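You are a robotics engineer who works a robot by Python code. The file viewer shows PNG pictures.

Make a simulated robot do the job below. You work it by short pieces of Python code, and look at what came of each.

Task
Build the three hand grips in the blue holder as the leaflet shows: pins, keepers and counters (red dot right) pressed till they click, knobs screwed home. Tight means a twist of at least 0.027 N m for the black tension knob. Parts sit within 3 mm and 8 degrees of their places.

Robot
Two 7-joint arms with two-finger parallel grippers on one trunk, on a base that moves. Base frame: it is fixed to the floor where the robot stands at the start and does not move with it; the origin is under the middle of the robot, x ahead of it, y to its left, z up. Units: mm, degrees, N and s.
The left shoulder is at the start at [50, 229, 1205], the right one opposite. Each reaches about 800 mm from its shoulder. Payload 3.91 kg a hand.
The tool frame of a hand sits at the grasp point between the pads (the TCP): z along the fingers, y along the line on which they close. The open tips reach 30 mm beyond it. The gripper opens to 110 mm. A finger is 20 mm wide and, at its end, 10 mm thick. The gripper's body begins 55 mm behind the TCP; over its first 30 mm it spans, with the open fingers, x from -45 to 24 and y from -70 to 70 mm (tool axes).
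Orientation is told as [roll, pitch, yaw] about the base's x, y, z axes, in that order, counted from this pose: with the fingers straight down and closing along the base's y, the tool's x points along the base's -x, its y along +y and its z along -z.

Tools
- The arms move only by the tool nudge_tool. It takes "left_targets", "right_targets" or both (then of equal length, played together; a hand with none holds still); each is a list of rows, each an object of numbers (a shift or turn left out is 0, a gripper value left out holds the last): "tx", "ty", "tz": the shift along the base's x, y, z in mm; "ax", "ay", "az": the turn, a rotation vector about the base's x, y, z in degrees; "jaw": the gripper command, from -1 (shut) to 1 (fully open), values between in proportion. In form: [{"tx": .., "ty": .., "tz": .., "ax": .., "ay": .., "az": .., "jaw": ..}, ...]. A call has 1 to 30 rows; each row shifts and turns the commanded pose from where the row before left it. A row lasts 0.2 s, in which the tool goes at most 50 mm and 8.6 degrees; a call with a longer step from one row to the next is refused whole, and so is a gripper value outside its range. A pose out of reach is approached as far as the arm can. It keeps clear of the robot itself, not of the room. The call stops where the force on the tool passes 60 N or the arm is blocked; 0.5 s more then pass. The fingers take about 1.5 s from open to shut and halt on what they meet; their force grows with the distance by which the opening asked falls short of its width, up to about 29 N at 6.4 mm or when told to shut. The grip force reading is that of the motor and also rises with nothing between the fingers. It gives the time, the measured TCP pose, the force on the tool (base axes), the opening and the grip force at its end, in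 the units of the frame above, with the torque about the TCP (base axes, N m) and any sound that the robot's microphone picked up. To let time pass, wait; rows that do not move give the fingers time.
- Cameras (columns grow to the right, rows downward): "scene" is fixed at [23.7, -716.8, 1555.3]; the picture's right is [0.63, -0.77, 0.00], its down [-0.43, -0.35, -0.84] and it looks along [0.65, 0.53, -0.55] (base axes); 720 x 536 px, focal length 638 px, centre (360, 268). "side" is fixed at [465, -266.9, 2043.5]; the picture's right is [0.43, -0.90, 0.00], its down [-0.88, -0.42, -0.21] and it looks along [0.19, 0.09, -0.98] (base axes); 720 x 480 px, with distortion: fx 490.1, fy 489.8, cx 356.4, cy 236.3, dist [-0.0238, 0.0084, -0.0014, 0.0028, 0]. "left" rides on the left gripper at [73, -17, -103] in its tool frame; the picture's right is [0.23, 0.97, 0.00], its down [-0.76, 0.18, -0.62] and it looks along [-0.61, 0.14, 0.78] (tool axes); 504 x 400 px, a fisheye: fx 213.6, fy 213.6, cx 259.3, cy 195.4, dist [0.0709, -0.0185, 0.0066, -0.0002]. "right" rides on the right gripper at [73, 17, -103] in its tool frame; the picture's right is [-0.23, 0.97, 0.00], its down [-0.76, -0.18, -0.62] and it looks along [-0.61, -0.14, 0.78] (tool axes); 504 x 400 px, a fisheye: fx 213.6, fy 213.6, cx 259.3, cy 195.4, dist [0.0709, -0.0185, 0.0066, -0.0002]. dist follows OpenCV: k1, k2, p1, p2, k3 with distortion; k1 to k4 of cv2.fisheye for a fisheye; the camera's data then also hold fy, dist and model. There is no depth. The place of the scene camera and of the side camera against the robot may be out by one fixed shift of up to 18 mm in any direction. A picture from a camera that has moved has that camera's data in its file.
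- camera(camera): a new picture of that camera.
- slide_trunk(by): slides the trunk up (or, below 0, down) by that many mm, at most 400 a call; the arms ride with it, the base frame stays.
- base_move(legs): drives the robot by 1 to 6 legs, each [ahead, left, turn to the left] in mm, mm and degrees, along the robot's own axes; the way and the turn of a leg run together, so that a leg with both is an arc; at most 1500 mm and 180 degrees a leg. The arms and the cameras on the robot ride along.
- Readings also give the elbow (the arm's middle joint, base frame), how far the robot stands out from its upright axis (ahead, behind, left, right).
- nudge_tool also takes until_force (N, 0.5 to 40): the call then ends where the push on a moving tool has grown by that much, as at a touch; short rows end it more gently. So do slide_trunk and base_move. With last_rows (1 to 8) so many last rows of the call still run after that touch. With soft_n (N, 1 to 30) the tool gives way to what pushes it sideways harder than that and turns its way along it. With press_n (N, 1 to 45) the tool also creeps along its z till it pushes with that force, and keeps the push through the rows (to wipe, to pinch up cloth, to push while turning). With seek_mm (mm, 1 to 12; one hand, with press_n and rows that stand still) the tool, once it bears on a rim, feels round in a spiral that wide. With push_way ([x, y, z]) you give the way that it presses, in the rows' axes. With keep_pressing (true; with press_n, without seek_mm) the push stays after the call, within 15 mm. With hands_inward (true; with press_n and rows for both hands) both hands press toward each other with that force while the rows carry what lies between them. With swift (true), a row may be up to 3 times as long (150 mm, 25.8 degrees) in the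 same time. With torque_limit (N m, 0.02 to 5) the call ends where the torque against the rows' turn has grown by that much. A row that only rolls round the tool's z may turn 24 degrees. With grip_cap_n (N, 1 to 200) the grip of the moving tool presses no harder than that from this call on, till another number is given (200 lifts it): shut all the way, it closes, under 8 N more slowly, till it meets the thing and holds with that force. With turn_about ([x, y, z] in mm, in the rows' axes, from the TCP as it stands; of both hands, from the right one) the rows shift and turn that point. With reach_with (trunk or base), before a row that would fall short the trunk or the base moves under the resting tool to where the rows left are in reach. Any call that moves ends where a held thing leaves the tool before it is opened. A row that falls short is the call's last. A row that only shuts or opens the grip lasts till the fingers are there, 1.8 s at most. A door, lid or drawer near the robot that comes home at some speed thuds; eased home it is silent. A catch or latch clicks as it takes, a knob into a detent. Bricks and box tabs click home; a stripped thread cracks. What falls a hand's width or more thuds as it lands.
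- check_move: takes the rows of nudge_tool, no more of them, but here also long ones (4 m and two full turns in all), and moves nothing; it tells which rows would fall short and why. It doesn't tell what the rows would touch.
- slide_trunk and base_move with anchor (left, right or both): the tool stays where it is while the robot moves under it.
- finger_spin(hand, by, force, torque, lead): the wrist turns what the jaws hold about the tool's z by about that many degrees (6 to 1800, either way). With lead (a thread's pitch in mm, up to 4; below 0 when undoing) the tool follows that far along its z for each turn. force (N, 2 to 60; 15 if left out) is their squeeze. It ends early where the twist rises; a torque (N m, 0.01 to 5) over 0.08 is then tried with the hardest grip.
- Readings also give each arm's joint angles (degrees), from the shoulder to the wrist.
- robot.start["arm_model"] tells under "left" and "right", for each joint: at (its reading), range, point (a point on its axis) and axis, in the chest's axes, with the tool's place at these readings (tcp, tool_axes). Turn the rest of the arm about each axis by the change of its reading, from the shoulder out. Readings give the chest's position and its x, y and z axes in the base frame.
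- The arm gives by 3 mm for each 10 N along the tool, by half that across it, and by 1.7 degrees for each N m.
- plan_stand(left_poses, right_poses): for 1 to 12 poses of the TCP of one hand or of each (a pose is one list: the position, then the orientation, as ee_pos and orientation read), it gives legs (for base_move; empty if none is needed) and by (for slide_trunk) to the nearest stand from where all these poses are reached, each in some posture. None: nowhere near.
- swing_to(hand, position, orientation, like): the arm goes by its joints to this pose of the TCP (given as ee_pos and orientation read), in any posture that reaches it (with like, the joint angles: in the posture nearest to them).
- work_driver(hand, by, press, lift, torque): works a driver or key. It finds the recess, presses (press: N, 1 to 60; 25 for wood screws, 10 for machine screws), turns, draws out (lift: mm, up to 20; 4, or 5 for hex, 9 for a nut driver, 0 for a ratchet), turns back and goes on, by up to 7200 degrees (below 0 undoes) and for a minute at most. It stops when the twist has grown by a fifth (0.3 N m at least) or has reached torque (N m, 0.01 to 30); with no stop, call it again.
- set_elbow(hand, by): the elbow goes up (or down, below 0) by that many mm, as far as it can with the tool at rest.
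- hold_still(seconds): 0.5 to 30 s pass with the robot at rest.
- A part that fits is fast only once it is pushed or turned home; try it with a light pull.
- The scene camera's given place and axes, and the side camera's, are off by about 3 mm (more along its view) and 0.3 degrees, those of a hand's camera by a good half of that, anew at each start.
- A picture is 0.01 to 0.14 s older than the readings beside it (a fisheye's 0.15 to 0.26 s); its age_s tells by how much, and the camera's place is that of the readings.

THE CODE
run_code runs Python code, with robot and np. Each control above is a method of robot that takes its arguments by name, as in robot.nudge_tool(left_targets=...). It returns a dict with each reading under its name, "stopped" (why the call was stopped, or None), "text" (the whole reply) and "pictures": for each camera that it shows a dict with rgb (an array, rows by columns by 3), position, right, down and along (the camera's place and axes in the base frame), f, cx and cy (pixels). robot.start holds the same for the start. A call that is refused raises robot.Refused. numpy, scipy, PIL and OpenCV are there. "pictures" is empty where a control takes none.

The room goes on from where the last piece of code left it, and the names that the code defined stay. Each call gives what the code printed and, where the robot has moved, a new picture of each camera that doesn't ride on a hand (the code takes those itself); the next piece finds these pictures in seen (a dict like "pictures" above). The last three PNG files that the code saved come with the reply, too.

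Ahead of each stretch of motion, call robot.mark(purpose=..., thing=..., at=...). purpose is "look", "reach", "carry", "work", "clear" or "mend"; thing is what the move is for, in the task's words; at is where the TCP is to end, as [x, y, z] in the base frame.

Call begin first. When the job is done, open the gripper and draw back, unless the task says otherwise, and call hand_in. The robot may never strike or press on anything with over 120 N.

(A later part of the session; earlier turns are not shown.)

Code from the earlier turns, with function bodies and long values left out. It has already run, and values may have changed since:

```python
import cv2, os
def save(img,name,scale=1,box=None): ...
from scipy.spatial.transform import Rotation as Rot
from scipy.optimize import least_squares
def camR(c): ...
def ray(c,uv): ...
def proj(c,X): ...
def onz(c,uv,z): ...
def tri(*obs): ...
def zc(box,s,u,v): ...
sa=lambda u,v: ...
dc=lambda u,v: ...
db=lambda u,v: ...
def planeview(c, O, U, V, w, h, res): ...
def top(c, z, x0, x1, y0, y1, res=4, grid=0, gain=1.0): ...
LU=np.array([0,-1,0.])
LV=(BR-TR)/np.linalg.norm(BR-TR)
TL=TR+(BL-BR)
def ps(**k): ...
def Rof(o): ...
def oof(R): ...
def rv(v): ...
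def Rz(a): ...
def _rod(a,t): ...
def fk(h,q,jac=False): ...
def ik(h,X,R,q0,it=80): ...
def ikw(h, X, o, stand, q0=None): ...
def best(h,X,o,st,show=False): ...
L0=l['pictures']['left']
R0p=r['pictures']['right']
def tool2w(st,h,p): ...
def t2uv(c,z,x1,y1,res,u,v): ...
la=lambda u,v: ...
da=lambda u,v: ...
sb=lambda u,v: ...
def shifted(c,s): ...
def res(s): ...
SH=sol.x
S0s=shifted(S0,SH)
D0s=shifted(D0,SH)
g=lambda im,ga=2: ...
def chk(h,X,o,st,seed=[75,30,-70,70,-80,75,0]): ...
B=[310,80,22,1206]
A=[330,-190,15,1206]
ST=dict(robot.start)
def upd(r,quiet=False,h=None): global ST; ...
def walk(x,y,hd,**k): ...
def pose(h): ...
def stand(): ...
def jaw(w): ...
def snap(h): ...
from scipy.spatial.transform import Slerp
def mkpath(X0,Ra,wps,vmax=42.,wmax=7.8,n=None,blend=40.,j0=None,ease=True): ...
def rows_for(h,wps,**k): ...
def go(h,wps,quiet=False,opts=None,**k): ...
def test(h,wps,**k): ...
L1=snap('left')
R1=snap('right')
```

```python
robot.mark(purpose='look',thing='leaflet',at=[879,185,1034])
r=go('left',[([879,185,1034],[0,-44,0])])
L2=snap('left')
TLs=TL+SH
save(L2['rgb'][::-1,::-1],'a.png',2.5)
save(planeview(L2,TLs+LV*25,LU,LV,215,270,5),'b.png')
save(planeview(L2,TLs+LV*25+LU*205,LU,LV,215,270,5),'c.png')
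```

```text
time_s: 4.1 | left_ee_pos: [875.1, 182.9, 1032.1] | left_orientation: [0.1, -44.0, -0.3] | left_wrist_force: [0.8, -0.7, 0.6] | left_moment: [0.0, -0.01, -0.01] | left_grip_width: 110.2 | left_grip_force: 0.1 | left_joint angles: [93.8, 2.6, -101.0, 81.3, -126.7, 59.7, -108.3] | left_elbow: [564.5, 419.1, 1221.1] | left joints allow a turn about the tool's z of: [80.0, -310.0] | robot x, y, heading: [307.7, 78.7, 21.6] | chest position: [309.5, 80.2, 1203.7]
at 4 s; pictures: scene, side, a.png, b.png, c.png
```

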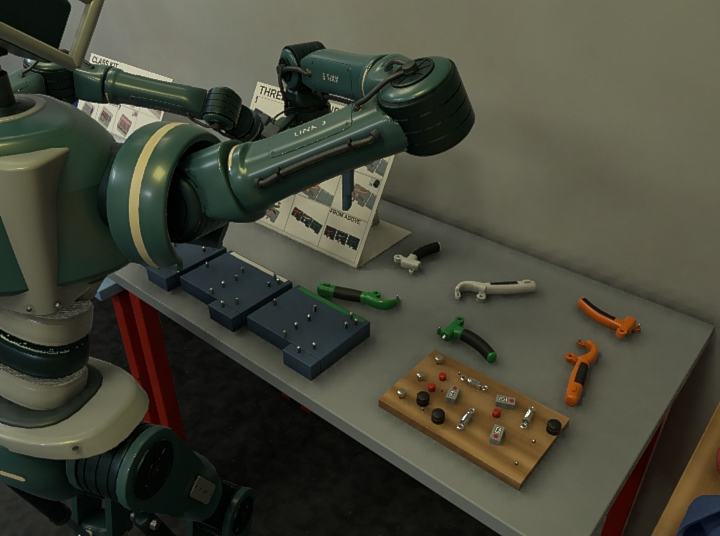

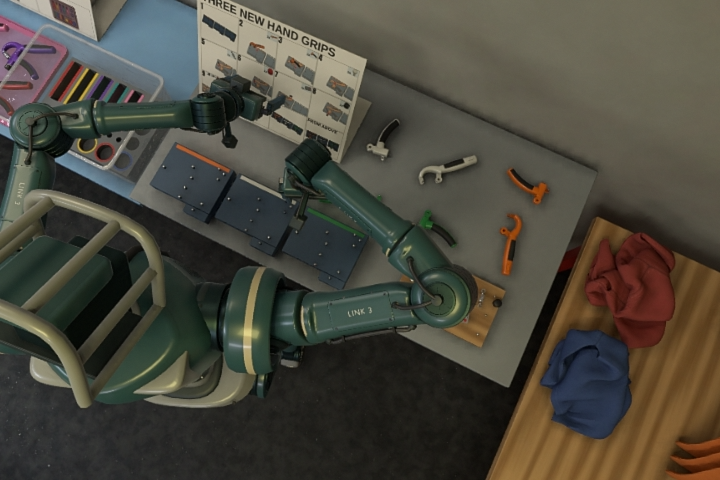

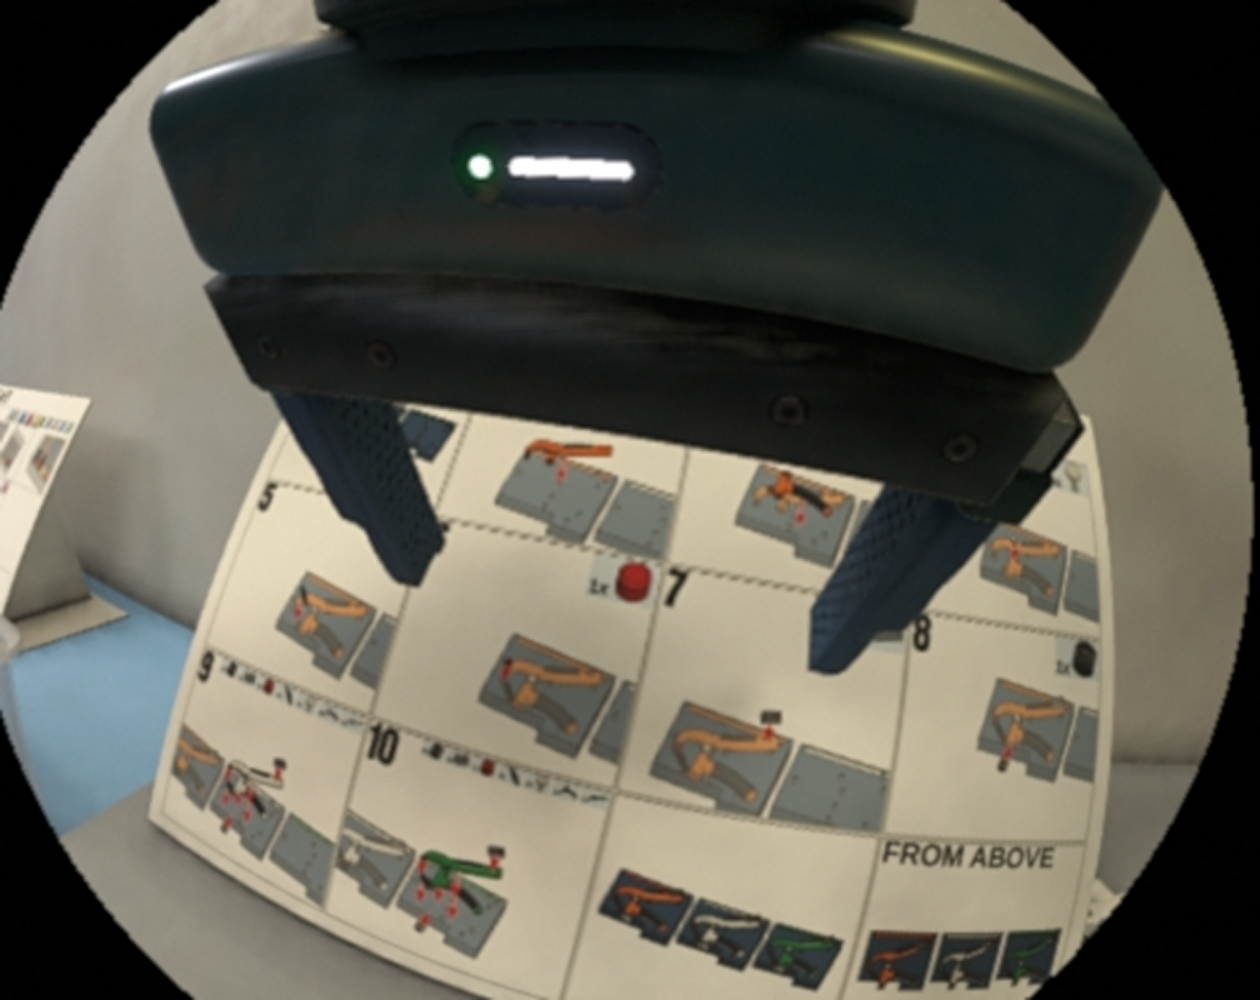

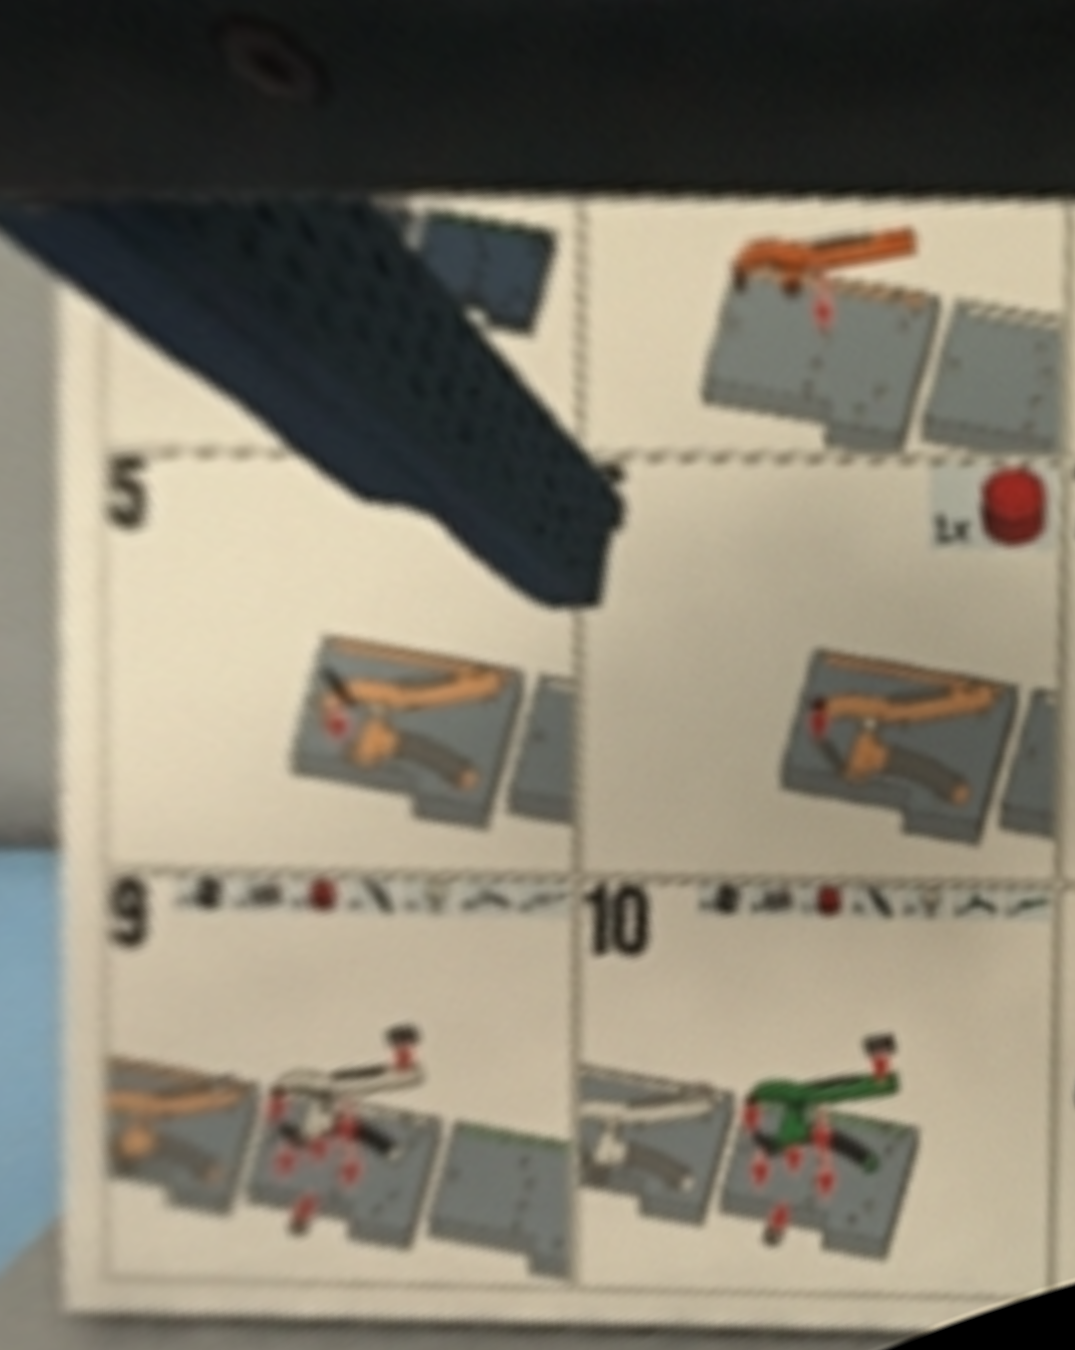

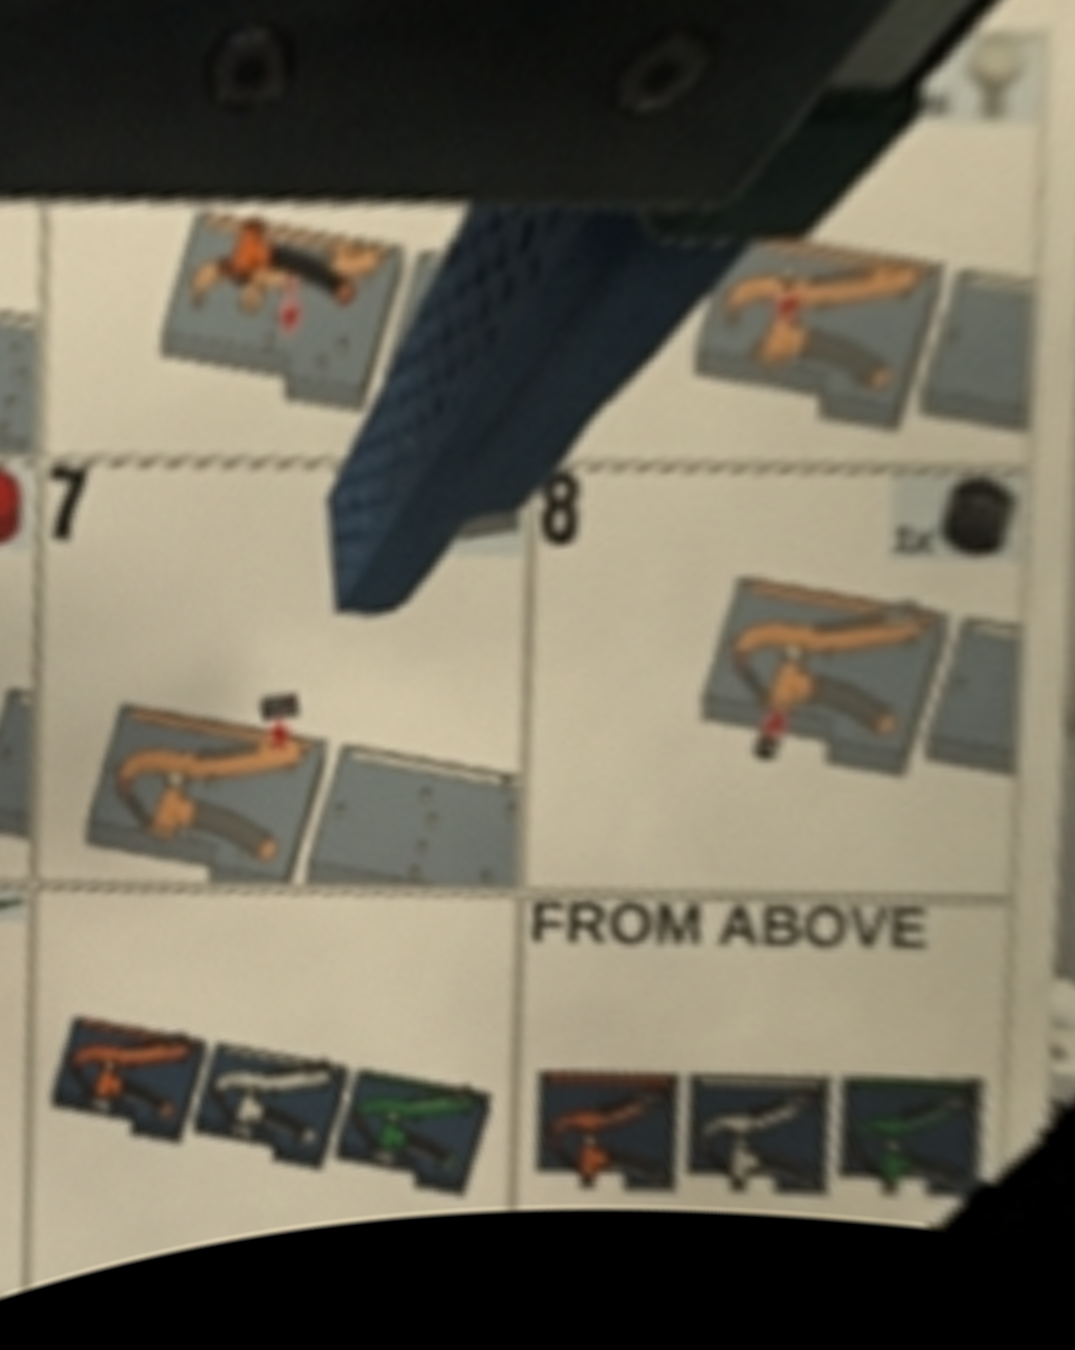

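```python
def go2(wl,wr,**k):
    a=rows_for('left',wl); b=rows_for('right',wr,**k); n=max(len(a),len(b))
    if len(a)<n: a=rows_for('left',wl,n=min(n,len(a)*2)); a+=[{}]*(n-len(a))
    if len(b)<n: b=rows_for('right',wr,n=n)
    return upd(robot.nudge_tool(left_targets=a,right_targets=b))
robot.mark(purpose='reach',thing='orange long handle',at=[838,-513,960])
r=go2([([520,520,1130],[0,0,0])],[([838,-513,960],[0,0,-168],50)])
R2=snap('right')
save(R2['rgb'][::-1,::-1],'a.png',2.5)
save(top(R2,860,750,950,-590,-430,6,10),'b.png')
```

```text
time_s: 5.6 | left_ee_pos: [801.0, 252.8, 1054.1] | left_orientation: [0.2, -35.1, -0.2] | left_wrist_force: [-1.2, -0.6, -1.4] | left_moment: [0.02, 0.02, -0.01] | left_grip_width: 110.2 | left_grip_force: 0.1 | left_joint angles: [98.9, 19.0, -99.1, 100.0, -115.3, 66.0, -112.7] | left_elbow: [519.3, 492.8, 1247.1] | right_ee_pos: [721.2, -158.0, 1085.0] | right_orientation: [0.1, 0.1, 54.3] | right_wrist_force: [0.2, 0.0, -0.7] | right_moment: [0.0, 0.05, 0.06] | right_grip_width: 50.1 | right_grip_force: 0.0 | right_joint angles: [7.0, 77.7, 15.6, 130.1, -84.8, 115.2, -172.5] | right_elbow: [575.7, -388.9, 1143.8] | right hand out of reach, approached as far as the arm can: row 5 (row 5: joint 6, 7 at its end (1 is at the shoulder); short by 6.0 mm and 2.0 degrees) | left joints allow a turn about the tool's z of: [60.0, -320.0] | right joints allow a turn about the tool's z of: [340.0, 0.0] | robot x, y, heading: [307.7, 78.7, 21.6] | chest position: [308.8, 80.0, 1203.2]
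at 6 s; pictures: scene, side, a.png, b.png
```

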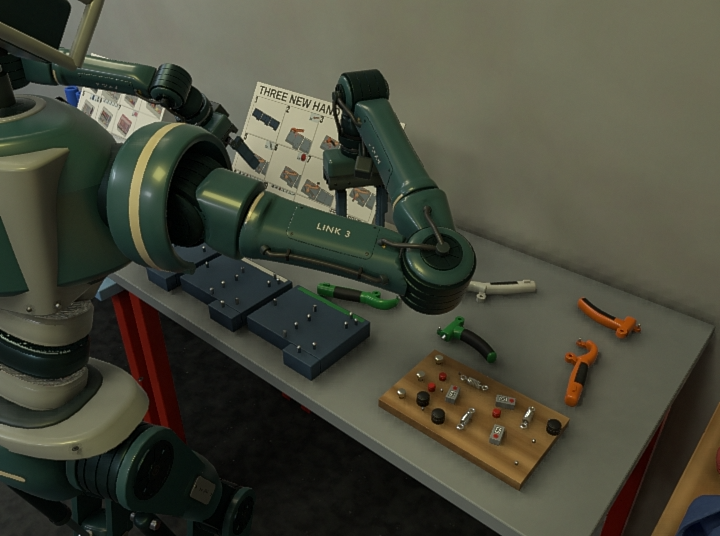

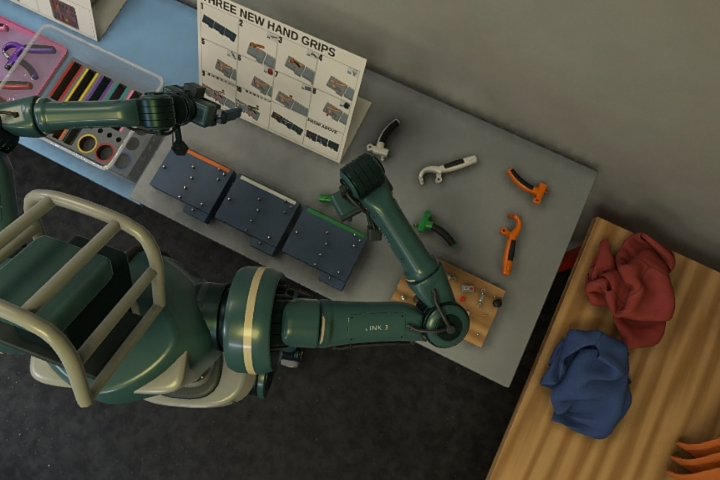

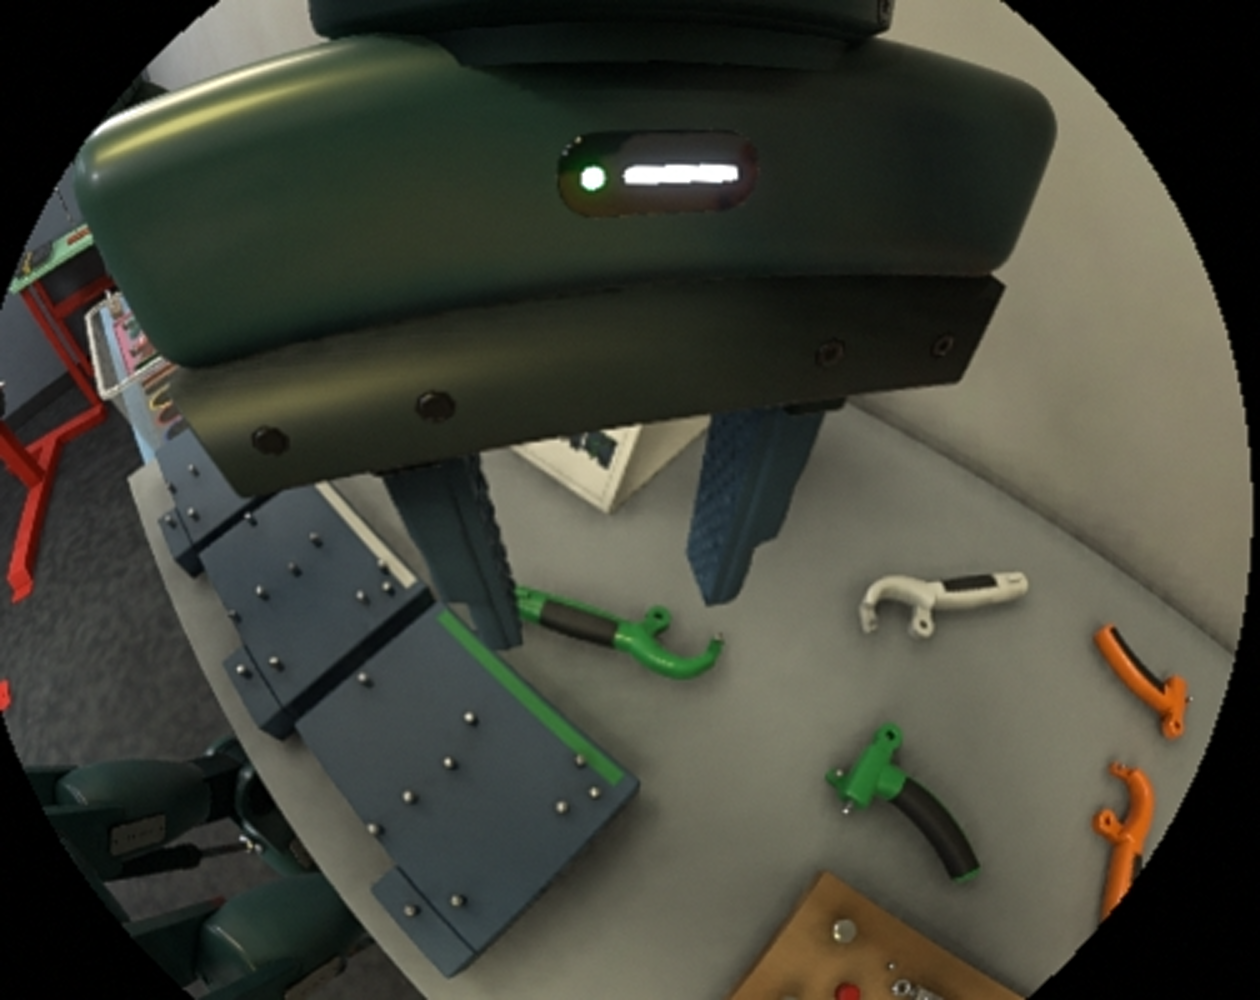

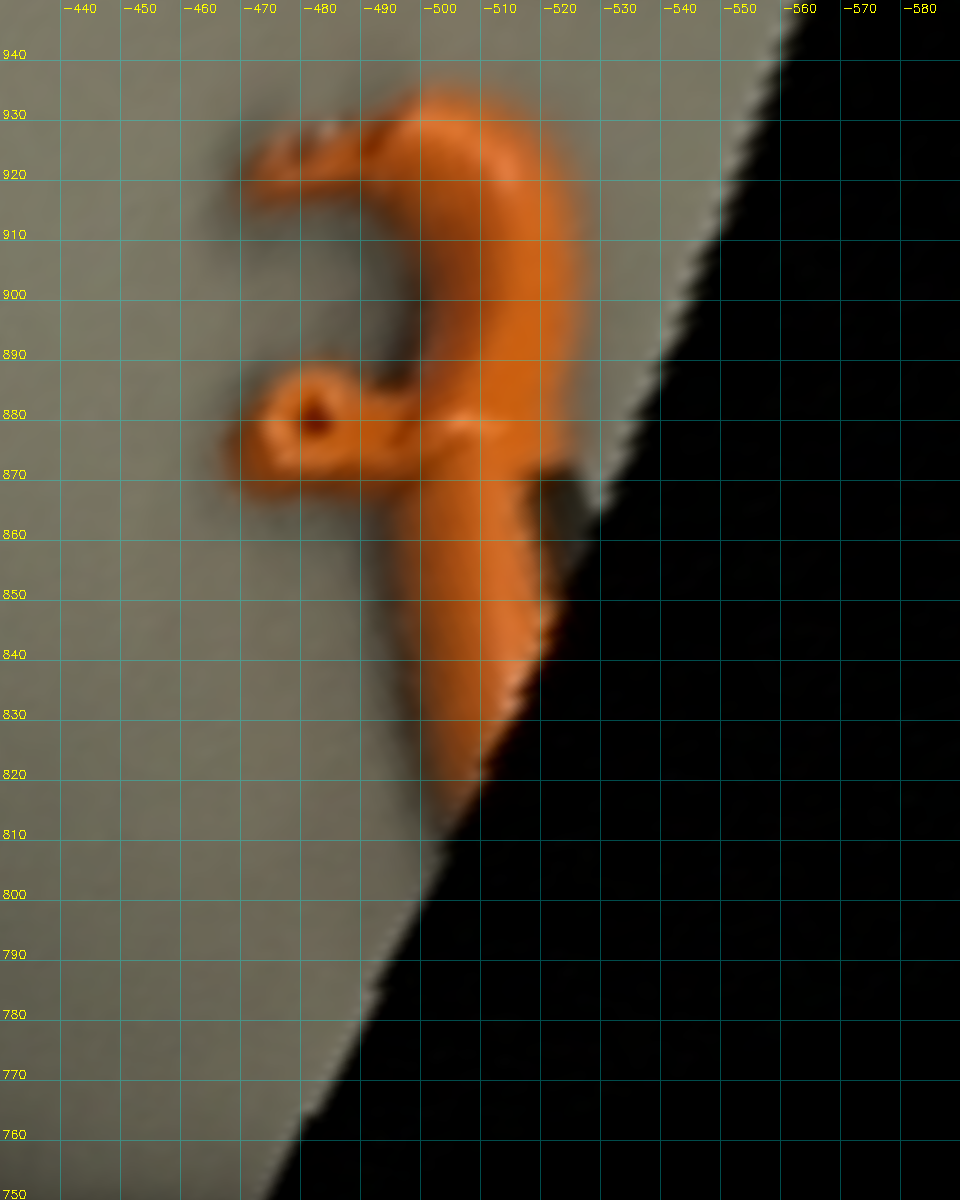

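```python
def yawnow(h='right'):
    y=ST[h+'_orientation'][2]; q7=ST[h+'_joint angles'][6]
    for k in (-360,0,360):
        if -325<q7+y+k<=35: return y+k
    return y
def expand(h,wps):
    X,_=pose(h); o=list(ST[h+'_orientation']); 
    if h=='right': o[2]=yawnow(h)
    out=[]
    for w in wps:
        if o is not None and np.ndim(w[1])==1 and abs(w[1][2]-o[2])>120:
            m=int(np.ceil(abs(w[1][2]-o[2])/120))
            for i in range(1,m):
                out.append((X+(np.array(w[0])-X)*i/m,list(np.array(o)+(np.array(w[1])-o)*i/m))+tuple(w[2:]))
        out.append(w); X=np.array(w[0],float); o=list(w[1]) if np.ndim(w[1])==1 else None
    return out
def rows_for(h,wps,**k):
    X,R=pose(h); return mkpath(X,R,expand(h,wps),**k)
def ok(**k):
    t=robot.check_move(**k)['text']
    if 'every row is in reach' not in t: raise RuntimeError(t)
def go(h,wps,quiet=False,opts=None,check=True,**k):
    rows=rows_for(h,wps,**k); r=None
    if check:
        ok(**{h+'_targets':rows if len(rows)<=30 else rows_for(h,wps,**dict(k,n=30))})
    for i in range(0,len(rows),30):
        r=upd(robot.nudge_tool(**{h+'_targets':rows[i:i+30]},**(opts or {})),quiet=quiet or i+30<len(rows),h=h)
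        if r['stopped']: print('STOPPED',r['stopped']); break
    return r
def go2(wl,wr,**k):
    a=rows_for('left',wl); b=rows_for('right',wr,**k); n=max(len(a),len(b))
    if len(a)<n: a=rows_for('left',wl,n=min(n,len(a)*2)); a+=[{'tx':0.}]*(n-len(a))
    if len(b)<n: b=rows_for('right',wr,n=n)
    ok(left_targets=a,right_targets=b)
    return upd(robot.nudge_tool(left_targets=a,right_targets=b))
print(yawnow())
robot.mark(purpose='reach',thing='orange long handle',at=[838,-513,960])
r=go2([([520,520,1130],[0,0,0])],[([838,-513,960],[0,0,-168],50)])
R3=snap('right')
save(R3['rgb'][::-1,::-1],'a.png',2.5)
save(top(R3,860,750,950,-590,-430,6,10),'b.png')
```

```text
54.3
time_s: 12.1 | left_ee_pos: [522.3, 519.5, 1131.8] | left_orientation: [0.0, 0.1, 0.2] | left_wrist_force: [0.2, 0.5, -1.0] | left_moment: [-0.02, 0.01, -0.01] | left_grip_width: 110.2 | left_grip_force: 0.1 | left_joint angles: [113.6, 75.5, -93.1, 118.7, -74.8, 104.4, -156.3] | left_elbow: [246.7, 615.0, 1241.4] | right_ee_pos: [840.7, -513.0, 958.1] | right_orientation: [-0.3, 0.1, -168.2] | right_wrist_force: [0.5, 0.8, 0.0] | right_moment: [-0.02, -0.03, 0.01] | right_grip_width: 50.1 | right_grip_force: 0.0 | right_joint angles: [-29.5, 87.3, 21.3, 51.1, -86.4, 82.4, -30.7] | right_elbow: [565.9, -399.2, 1186.4] | left joints allow a turn about the tool's z of: [10.0, -330.0] | right joints allow a turn about the tool's z of: [200.0, -140.0] | robot x, y, heading: [307.7, 78.7, 21.6] | chest position: [308.6, 79.6, 1203.4]
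at 12 s; pictures: scene, side, a.png, b.png
```

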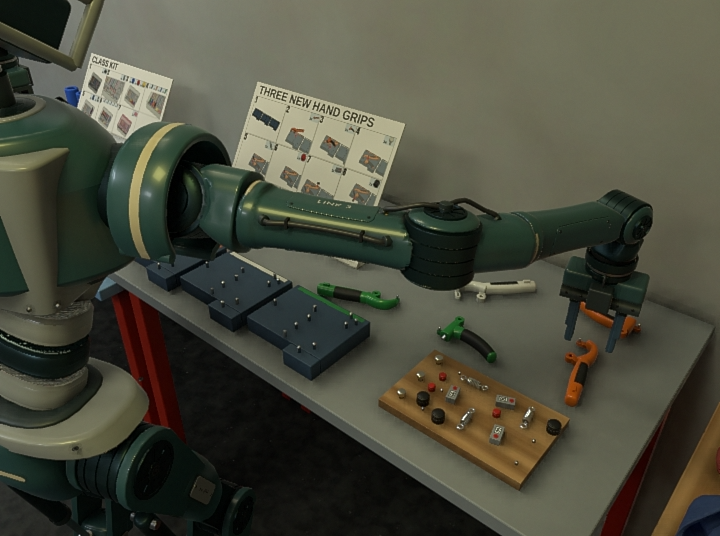

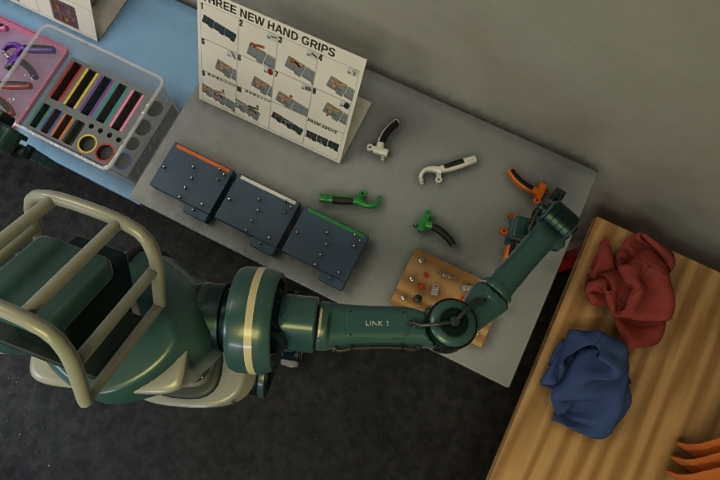

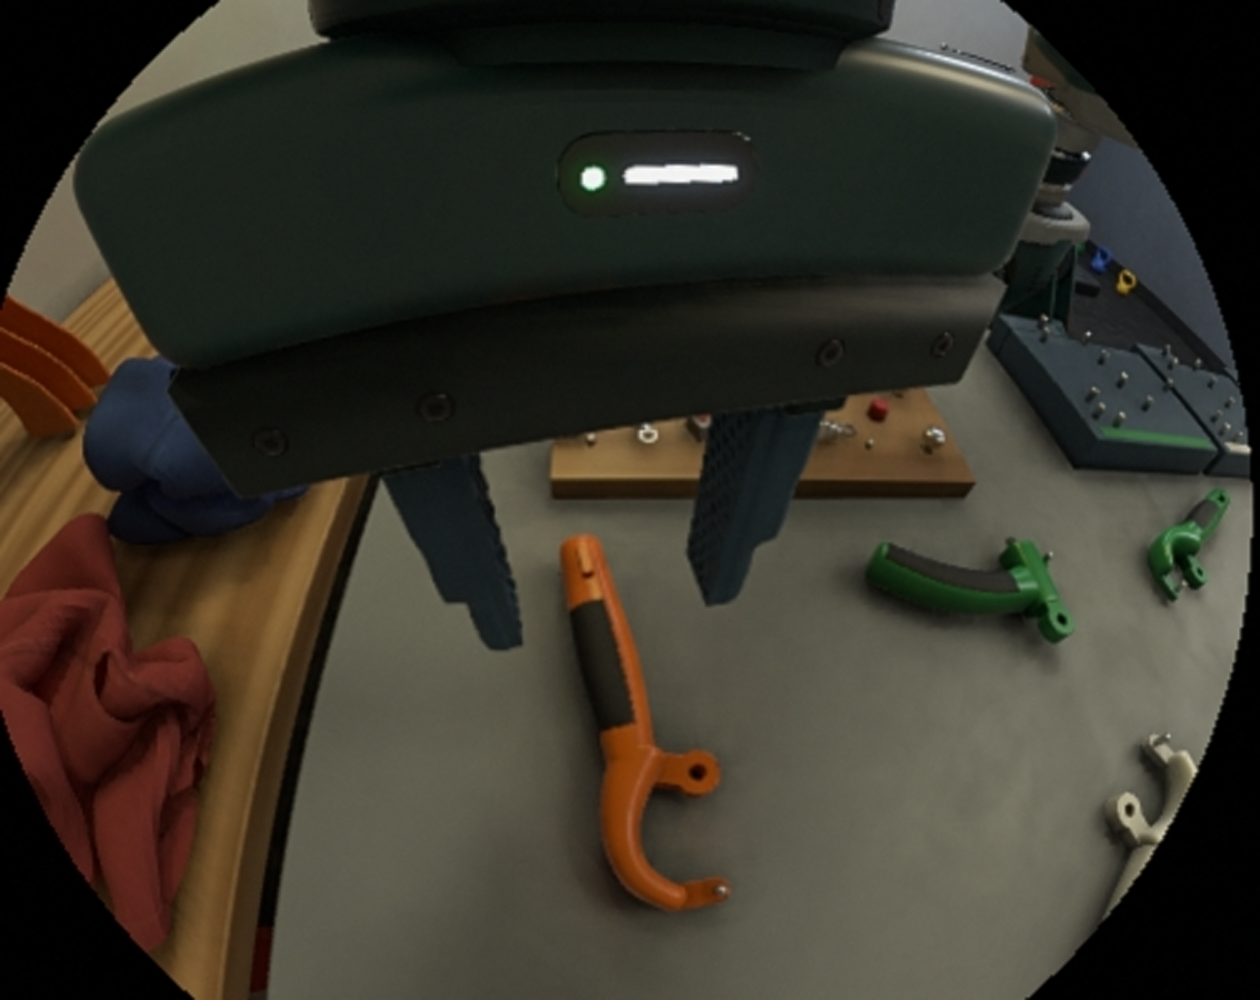

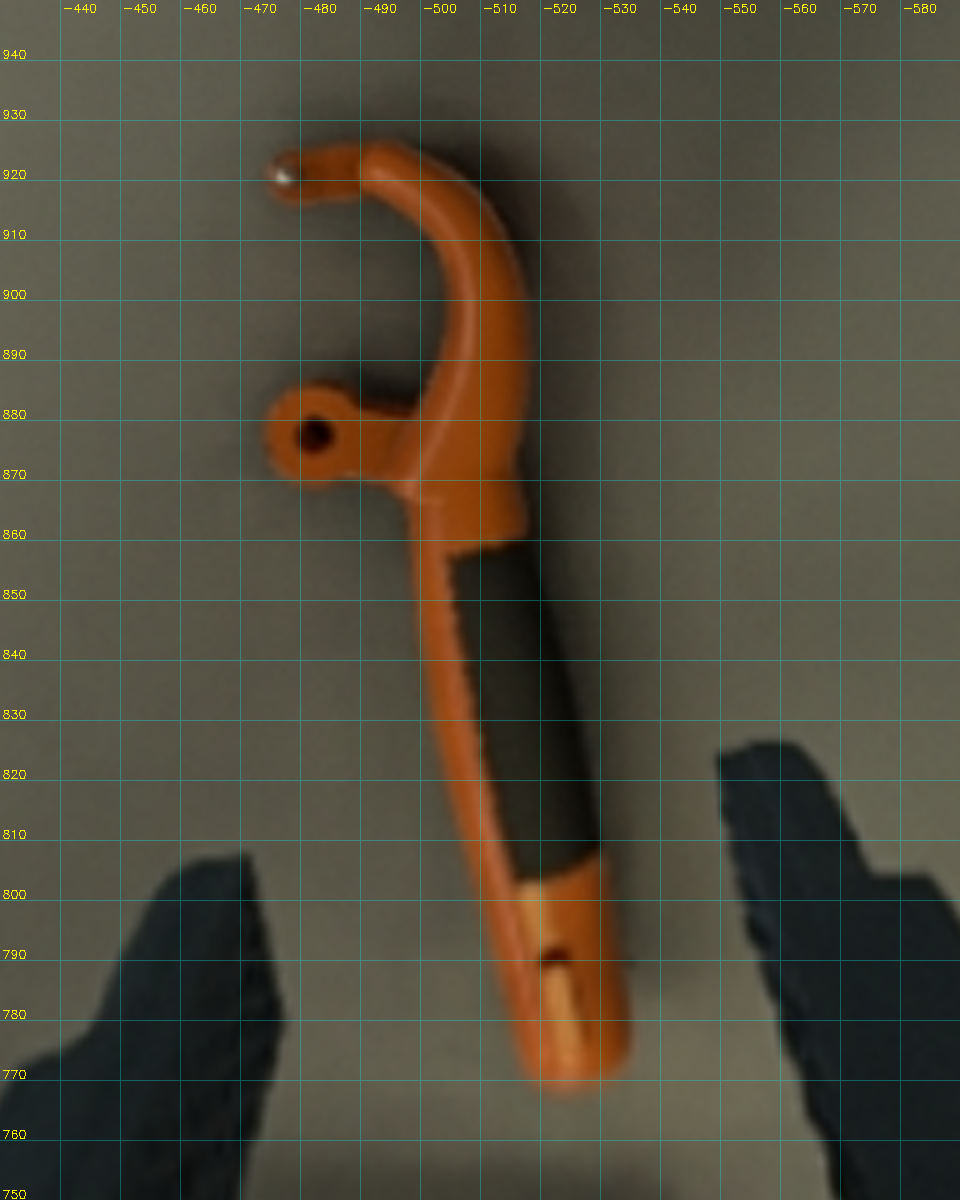

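```python
np.set_printoptions(precision=2,suppress=True,linewidth=160)
R0p=dict(R0p);R0p['X']=np.array(robot.start['right_ee_pos']);R0p['R']=Rof(robot.start['right_orientation']);R0p['w']=109.7
L0=dict(L0);L0['X']=np.array(robot.start['left_ee_pos']);L0['R']=Rof(robot.start['left_orientation']);L0['w']=110.2
for c in (R0p,R1,R2,R3,L0,L1,L2):
    print(c['R'].T@(c['position']-c['X']),(100*camR(c)@c['R']).ravel())
for i in range(3):
    c=snap('right'); print(c['position'],c['R'].T@(c['position']-c['X']), np.abs(c['rgb'].astype(float)-R3['rgb']).mean())
def draw(c,box,s,polys=(),pts=(),gam=1.0):
    x0,y0,x1,y1=box
    im=cv2.resize(c['rgb'][y0:y1,x0:x1],None,fx=s,fy=s,interpolation=cv2.INTER_CUBIC)
    if gam!=1: im=g(im,gam)
    im=np.ascontiguousarray(im)
    for pl in polys:
        p=(proj(c,pl)-[x0,y0]+0.5)*s-0.5
        cv2.polylines(im,[np.round(p*16).astype(np.int32)],False,(0,255,255),1,cv2.LINE_AA,4)
    for X in pts:
        p=(proj(c,X)-[x0,y0]+0.5)*s-0.5
        cv2.drawMarker(im,tuple(int(round(v)) for v in p),(0,255,0),cv2.MARKER_CROSS,9,1)
    return im
def fingers(c):
    out=[]
    for s in (-1,1):
        y=s*c['w']/2
        out.append(c['X']+np.array([[10,y,-30],[10,y,30],[-10,y,30],[-10,y,-30]])@c['R'].T)
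        out.append(c['X']+np.array([[10,y,30],[10,y+s*10,30],[10,y+s*10,10]])@c['R'].T)
    return out
save(draw(R2,(150,120,370,250),6,fingers(R2),gam=1.8),'a.png')
save(draw(R1,(110,110,430,250),4,fingers(R1),gam=1.8),'b.png')
```

```text
[  70.33   16.88 -102.3 ] [-22.78  97.37  -0.06 -76.19 -17.86 -62.26 -60.63 -14.14  78.26]
[  71.26   16.33 -103.6 ] [-22.64  97.4    0.06 -76.37 -17.72 -62.08 -60.45 -14.1   78.4 ]
[  73.22   15.79 -103.04] [-22.87  97.35  -0.19 -76.11 -18.   -62.31 -60.7  -14.11  78.21]
[  72.18   17.67 -103.67] [-22.72  97.38  -0.14 -76.09 -17.84 -62.4  -60.79 -14.07  78.15]
[  72.81  -16.87 -104.27] [ 22.65  97.4    0.11 -76.    17.74 -62.52 -60.91  14.08  78.04]
[  73.09  -17.46 -103.04] [ 22.61  97.41  -0.18 -76.26  17.58 -62.25 -60.61  14.2   78.26]
[  70.9   -16.56 -103.12] [ 22.71  97.38  -0.35 -76.15  17.54 -62.39 -60.7   14.43  78.16]
[ 914.9 -516.1 1061.8] [  72.18   17.67 -103.67] 7.112032076719577
[ 914.9 -516.1 1061.8] [  72.18   17.67 -103.67] 4.877804232804233
[ 914.9 -516.1 1061.8] [  72.18   17.67 -103.67] 3.757827380952381
at 12 s; pictures: a.png, b.png
```

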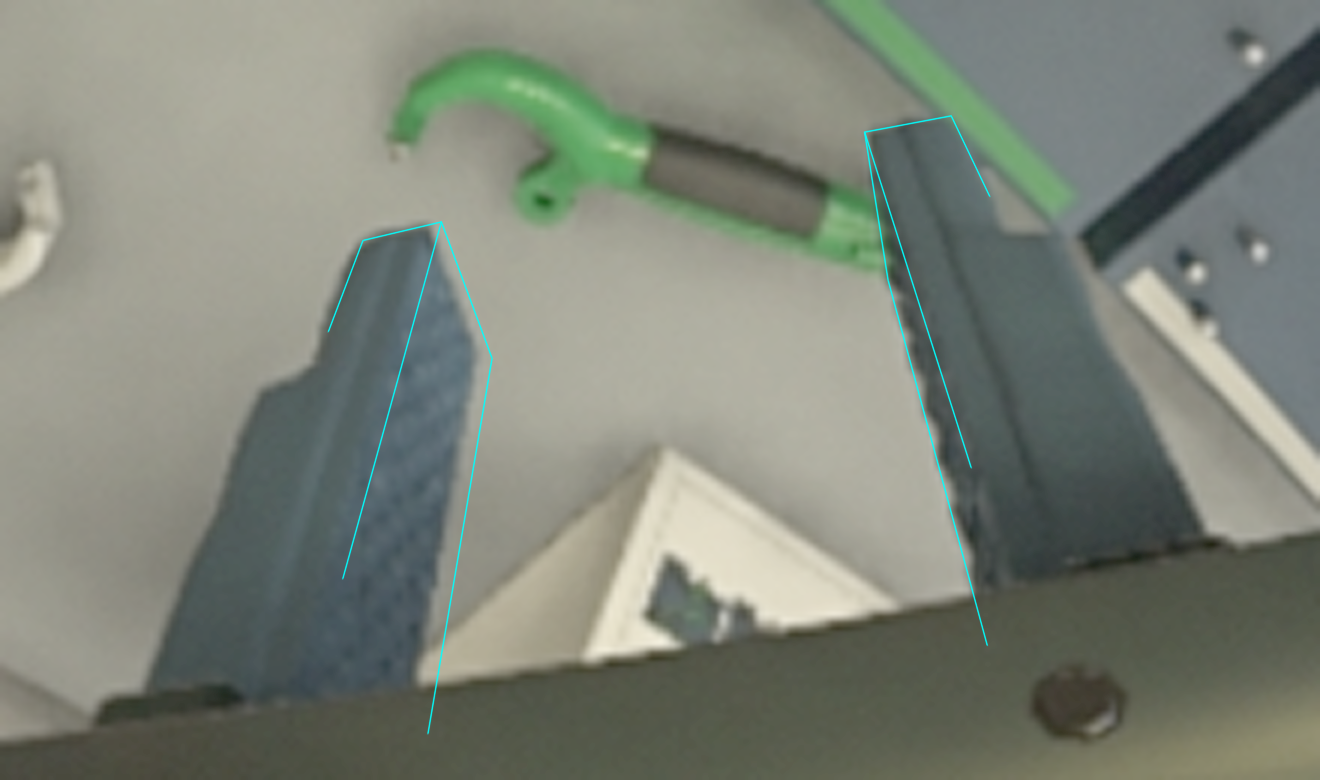

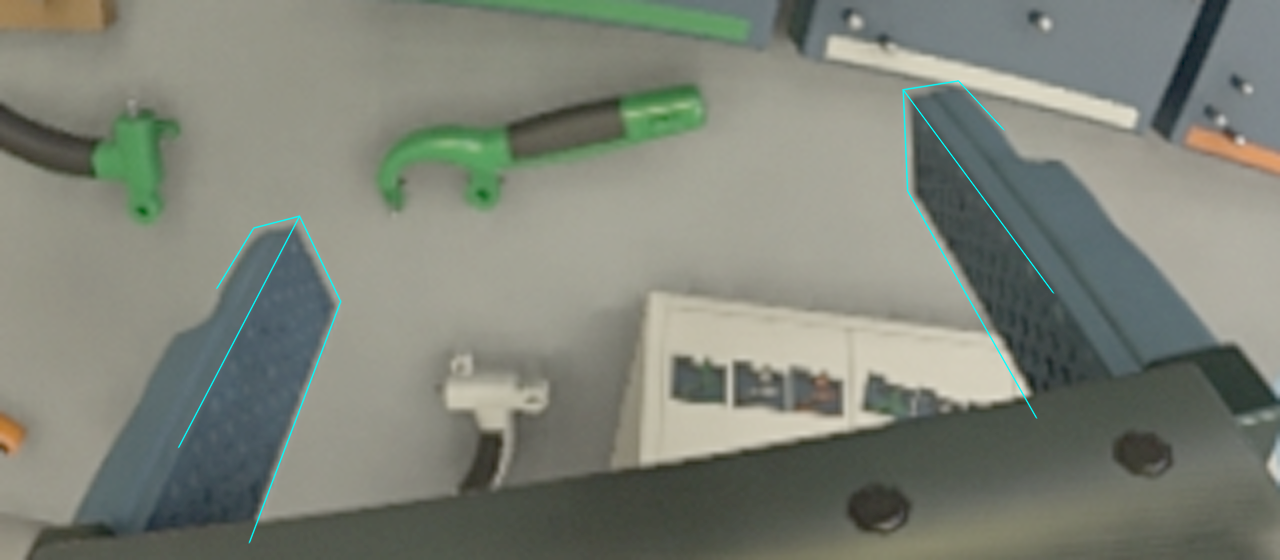

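```python
def meanrot(Rs): return Rot.from_matrix(np.array(Rs)).mean().as_matrix()
CR={'right':meanrot([camR(c)@c['R'] for c in (R0p,R1,R2,R3)]),'left':meanrot([camR(c)@c['R'] for c in (L0,L1,L2)])}
CPn={'right':np.array([73.,17,-103]),'left':np.array([73.,-17,-103])}
CP={k:v.copy() for k,v in CPn.items()}
def setcam(c,X,R,h='right'):
    d=dict(c); d['X']=np.array(X,float); d['R']=R; d['position']=d['X']+R@CP[h]; M=CR[h]@R.T
    d['right'],d['down'],d['along']=M; return d
def fuse(c,h='right'):
    if 'raw' in c: c=dict(c,**c['raw'])
    raw={k:c[k] for k in ('X','R','position','right','down','along')}
    Rc=Rot.from_matrix(camR(c).T@CR[h]).as_matrix(); R=meanrot([Rc,c['R']])
    X=(c['X']+c['position']-R@CPn[h])/2
    d=setcam(c,X,R,h); d['raw']=raw; return d
def toolcam(c,h='right'): return setcam(c,np.zeros(3),np.eye(3),h)
_snap=snap
def snap(h='right',n=4):
    cs=[_snap(h) for i in range(n)]; c=cs[-1]
    c['rgb']=np.round(np.mean([k['rgb'].astype(float) for k in cs],0)).astype(np.uint8)
    return fuse(c,h) if h in CP else shifted(c,SH)
R3=snap()
a=toolcam(R3); b=toolcam(R1)
save(np.hstack([draw(a,(195,145,245,195),14,fingers(a),gam=1.8),draw(a,(280,130,330,180),14,fingers(a),gam=1.8)]),'a.png')
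save(np.hstack([draw(b,(155,155,205,205),14,fingers(b),gam=1.8),draw(b,(325,122,375,172),14,fingers(b),gam=1.8)]),'b.png')
```

```text
at 12 s; pictures: a.png, b.png
```

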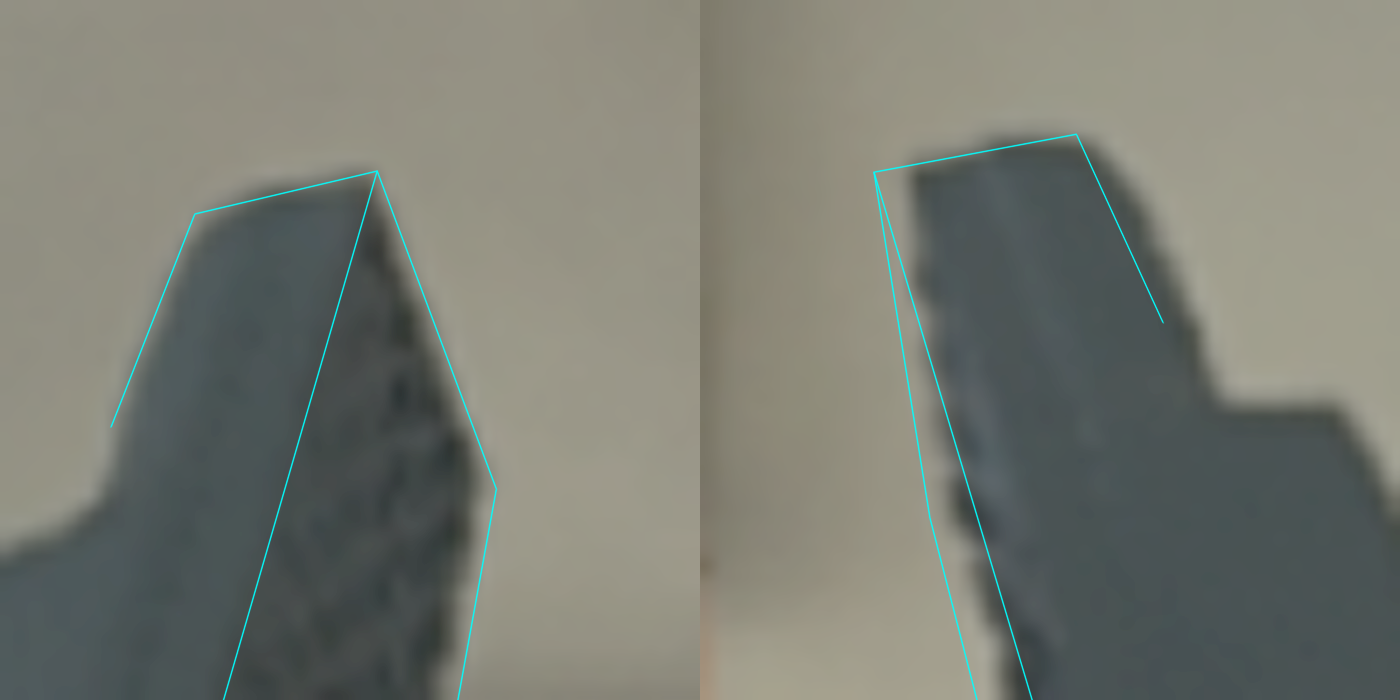

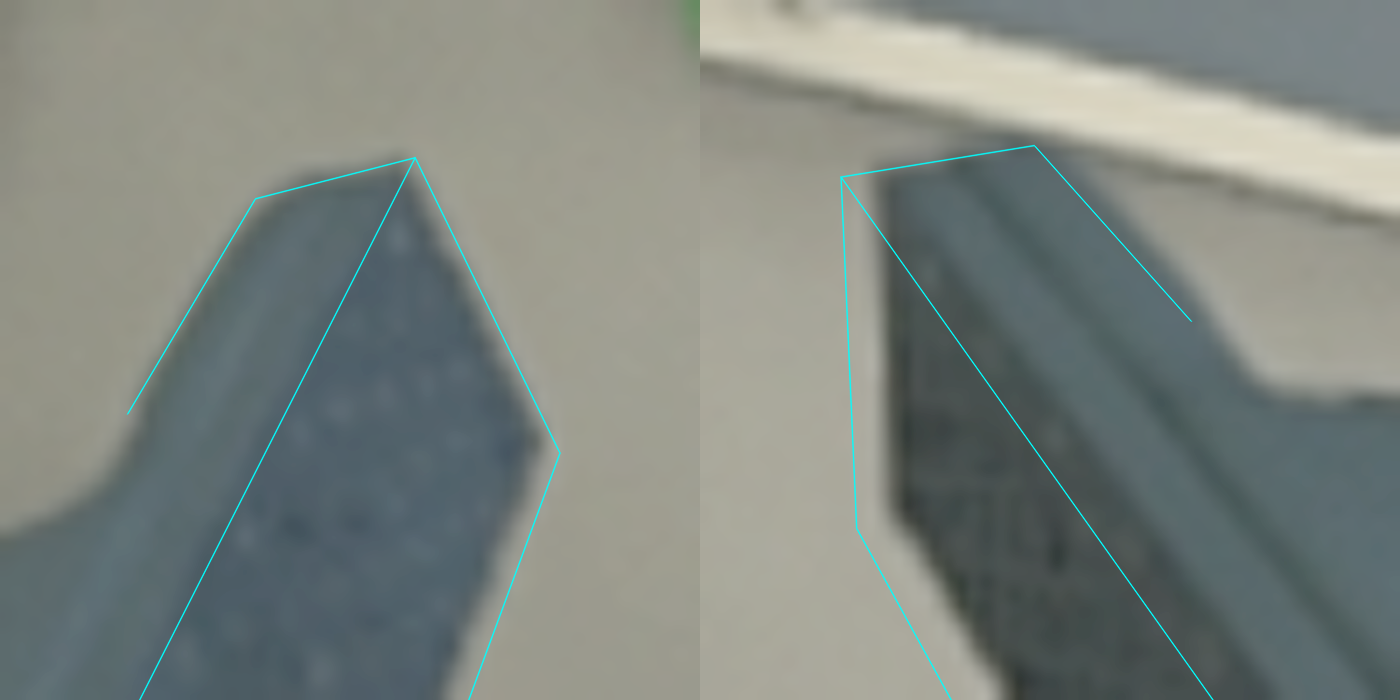

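```python
obs=[(50.1,1,-1,zc((195,145),14,368,176)),(50.1,-1,-1,zc((195,145),14,476,470)),(50.1,1,1,zc((280,130),14,210,168)),(50.1,-1,1,zc((280,130),14,250,495)),
(109.7,1,-1,zc((155,155),14,405,172)),(109.7,-1,-1,zc((155,155),14,547,440)),(109.7,1,1,zc((325,122),14,177,172)),(109.7,-1,1,zc((325,122),14,191,512))]
def res(p):
    c=toolcam(R3); c['position']=CPn['right']+p[:3]
    return np.r_[np.concatenate([proj(c,[sx*(10+p[4]),sy*(w/2+p[3]),30])-uv for w,sx,sy,uv in obs]),p[:3]*0.1]
s=least_squares(res,np.zeros(5)); print(s.x,s.fun)
CP['right']=CPn['right']+s.x[:3]
R0p,R1,R2,R3=[fuse(c) for c in (R0p,R1,R2,R3)]
save(draw(R3,(200,20,300,200),7,gam=1.3),'a.png')
save(draw(R2,(0,10,90,160),8,gam=1.3),'b.png')
save(draw(S0s,(555,285,655,410),10,gam=1.3),'c.png')
```

```text
[-0.77 -0.62  0.74  0.93 -0.68] [ 0.02  0.09  0.33  0.39 -0.22  0.16  0.53  0.03  0.   -0.56 -0.41  0.07 -0.1   0.26 -0.2  -0.45 -0.08 -0.06  0.07]
at 12 s; pictures: a.png, b.png, c.png
```

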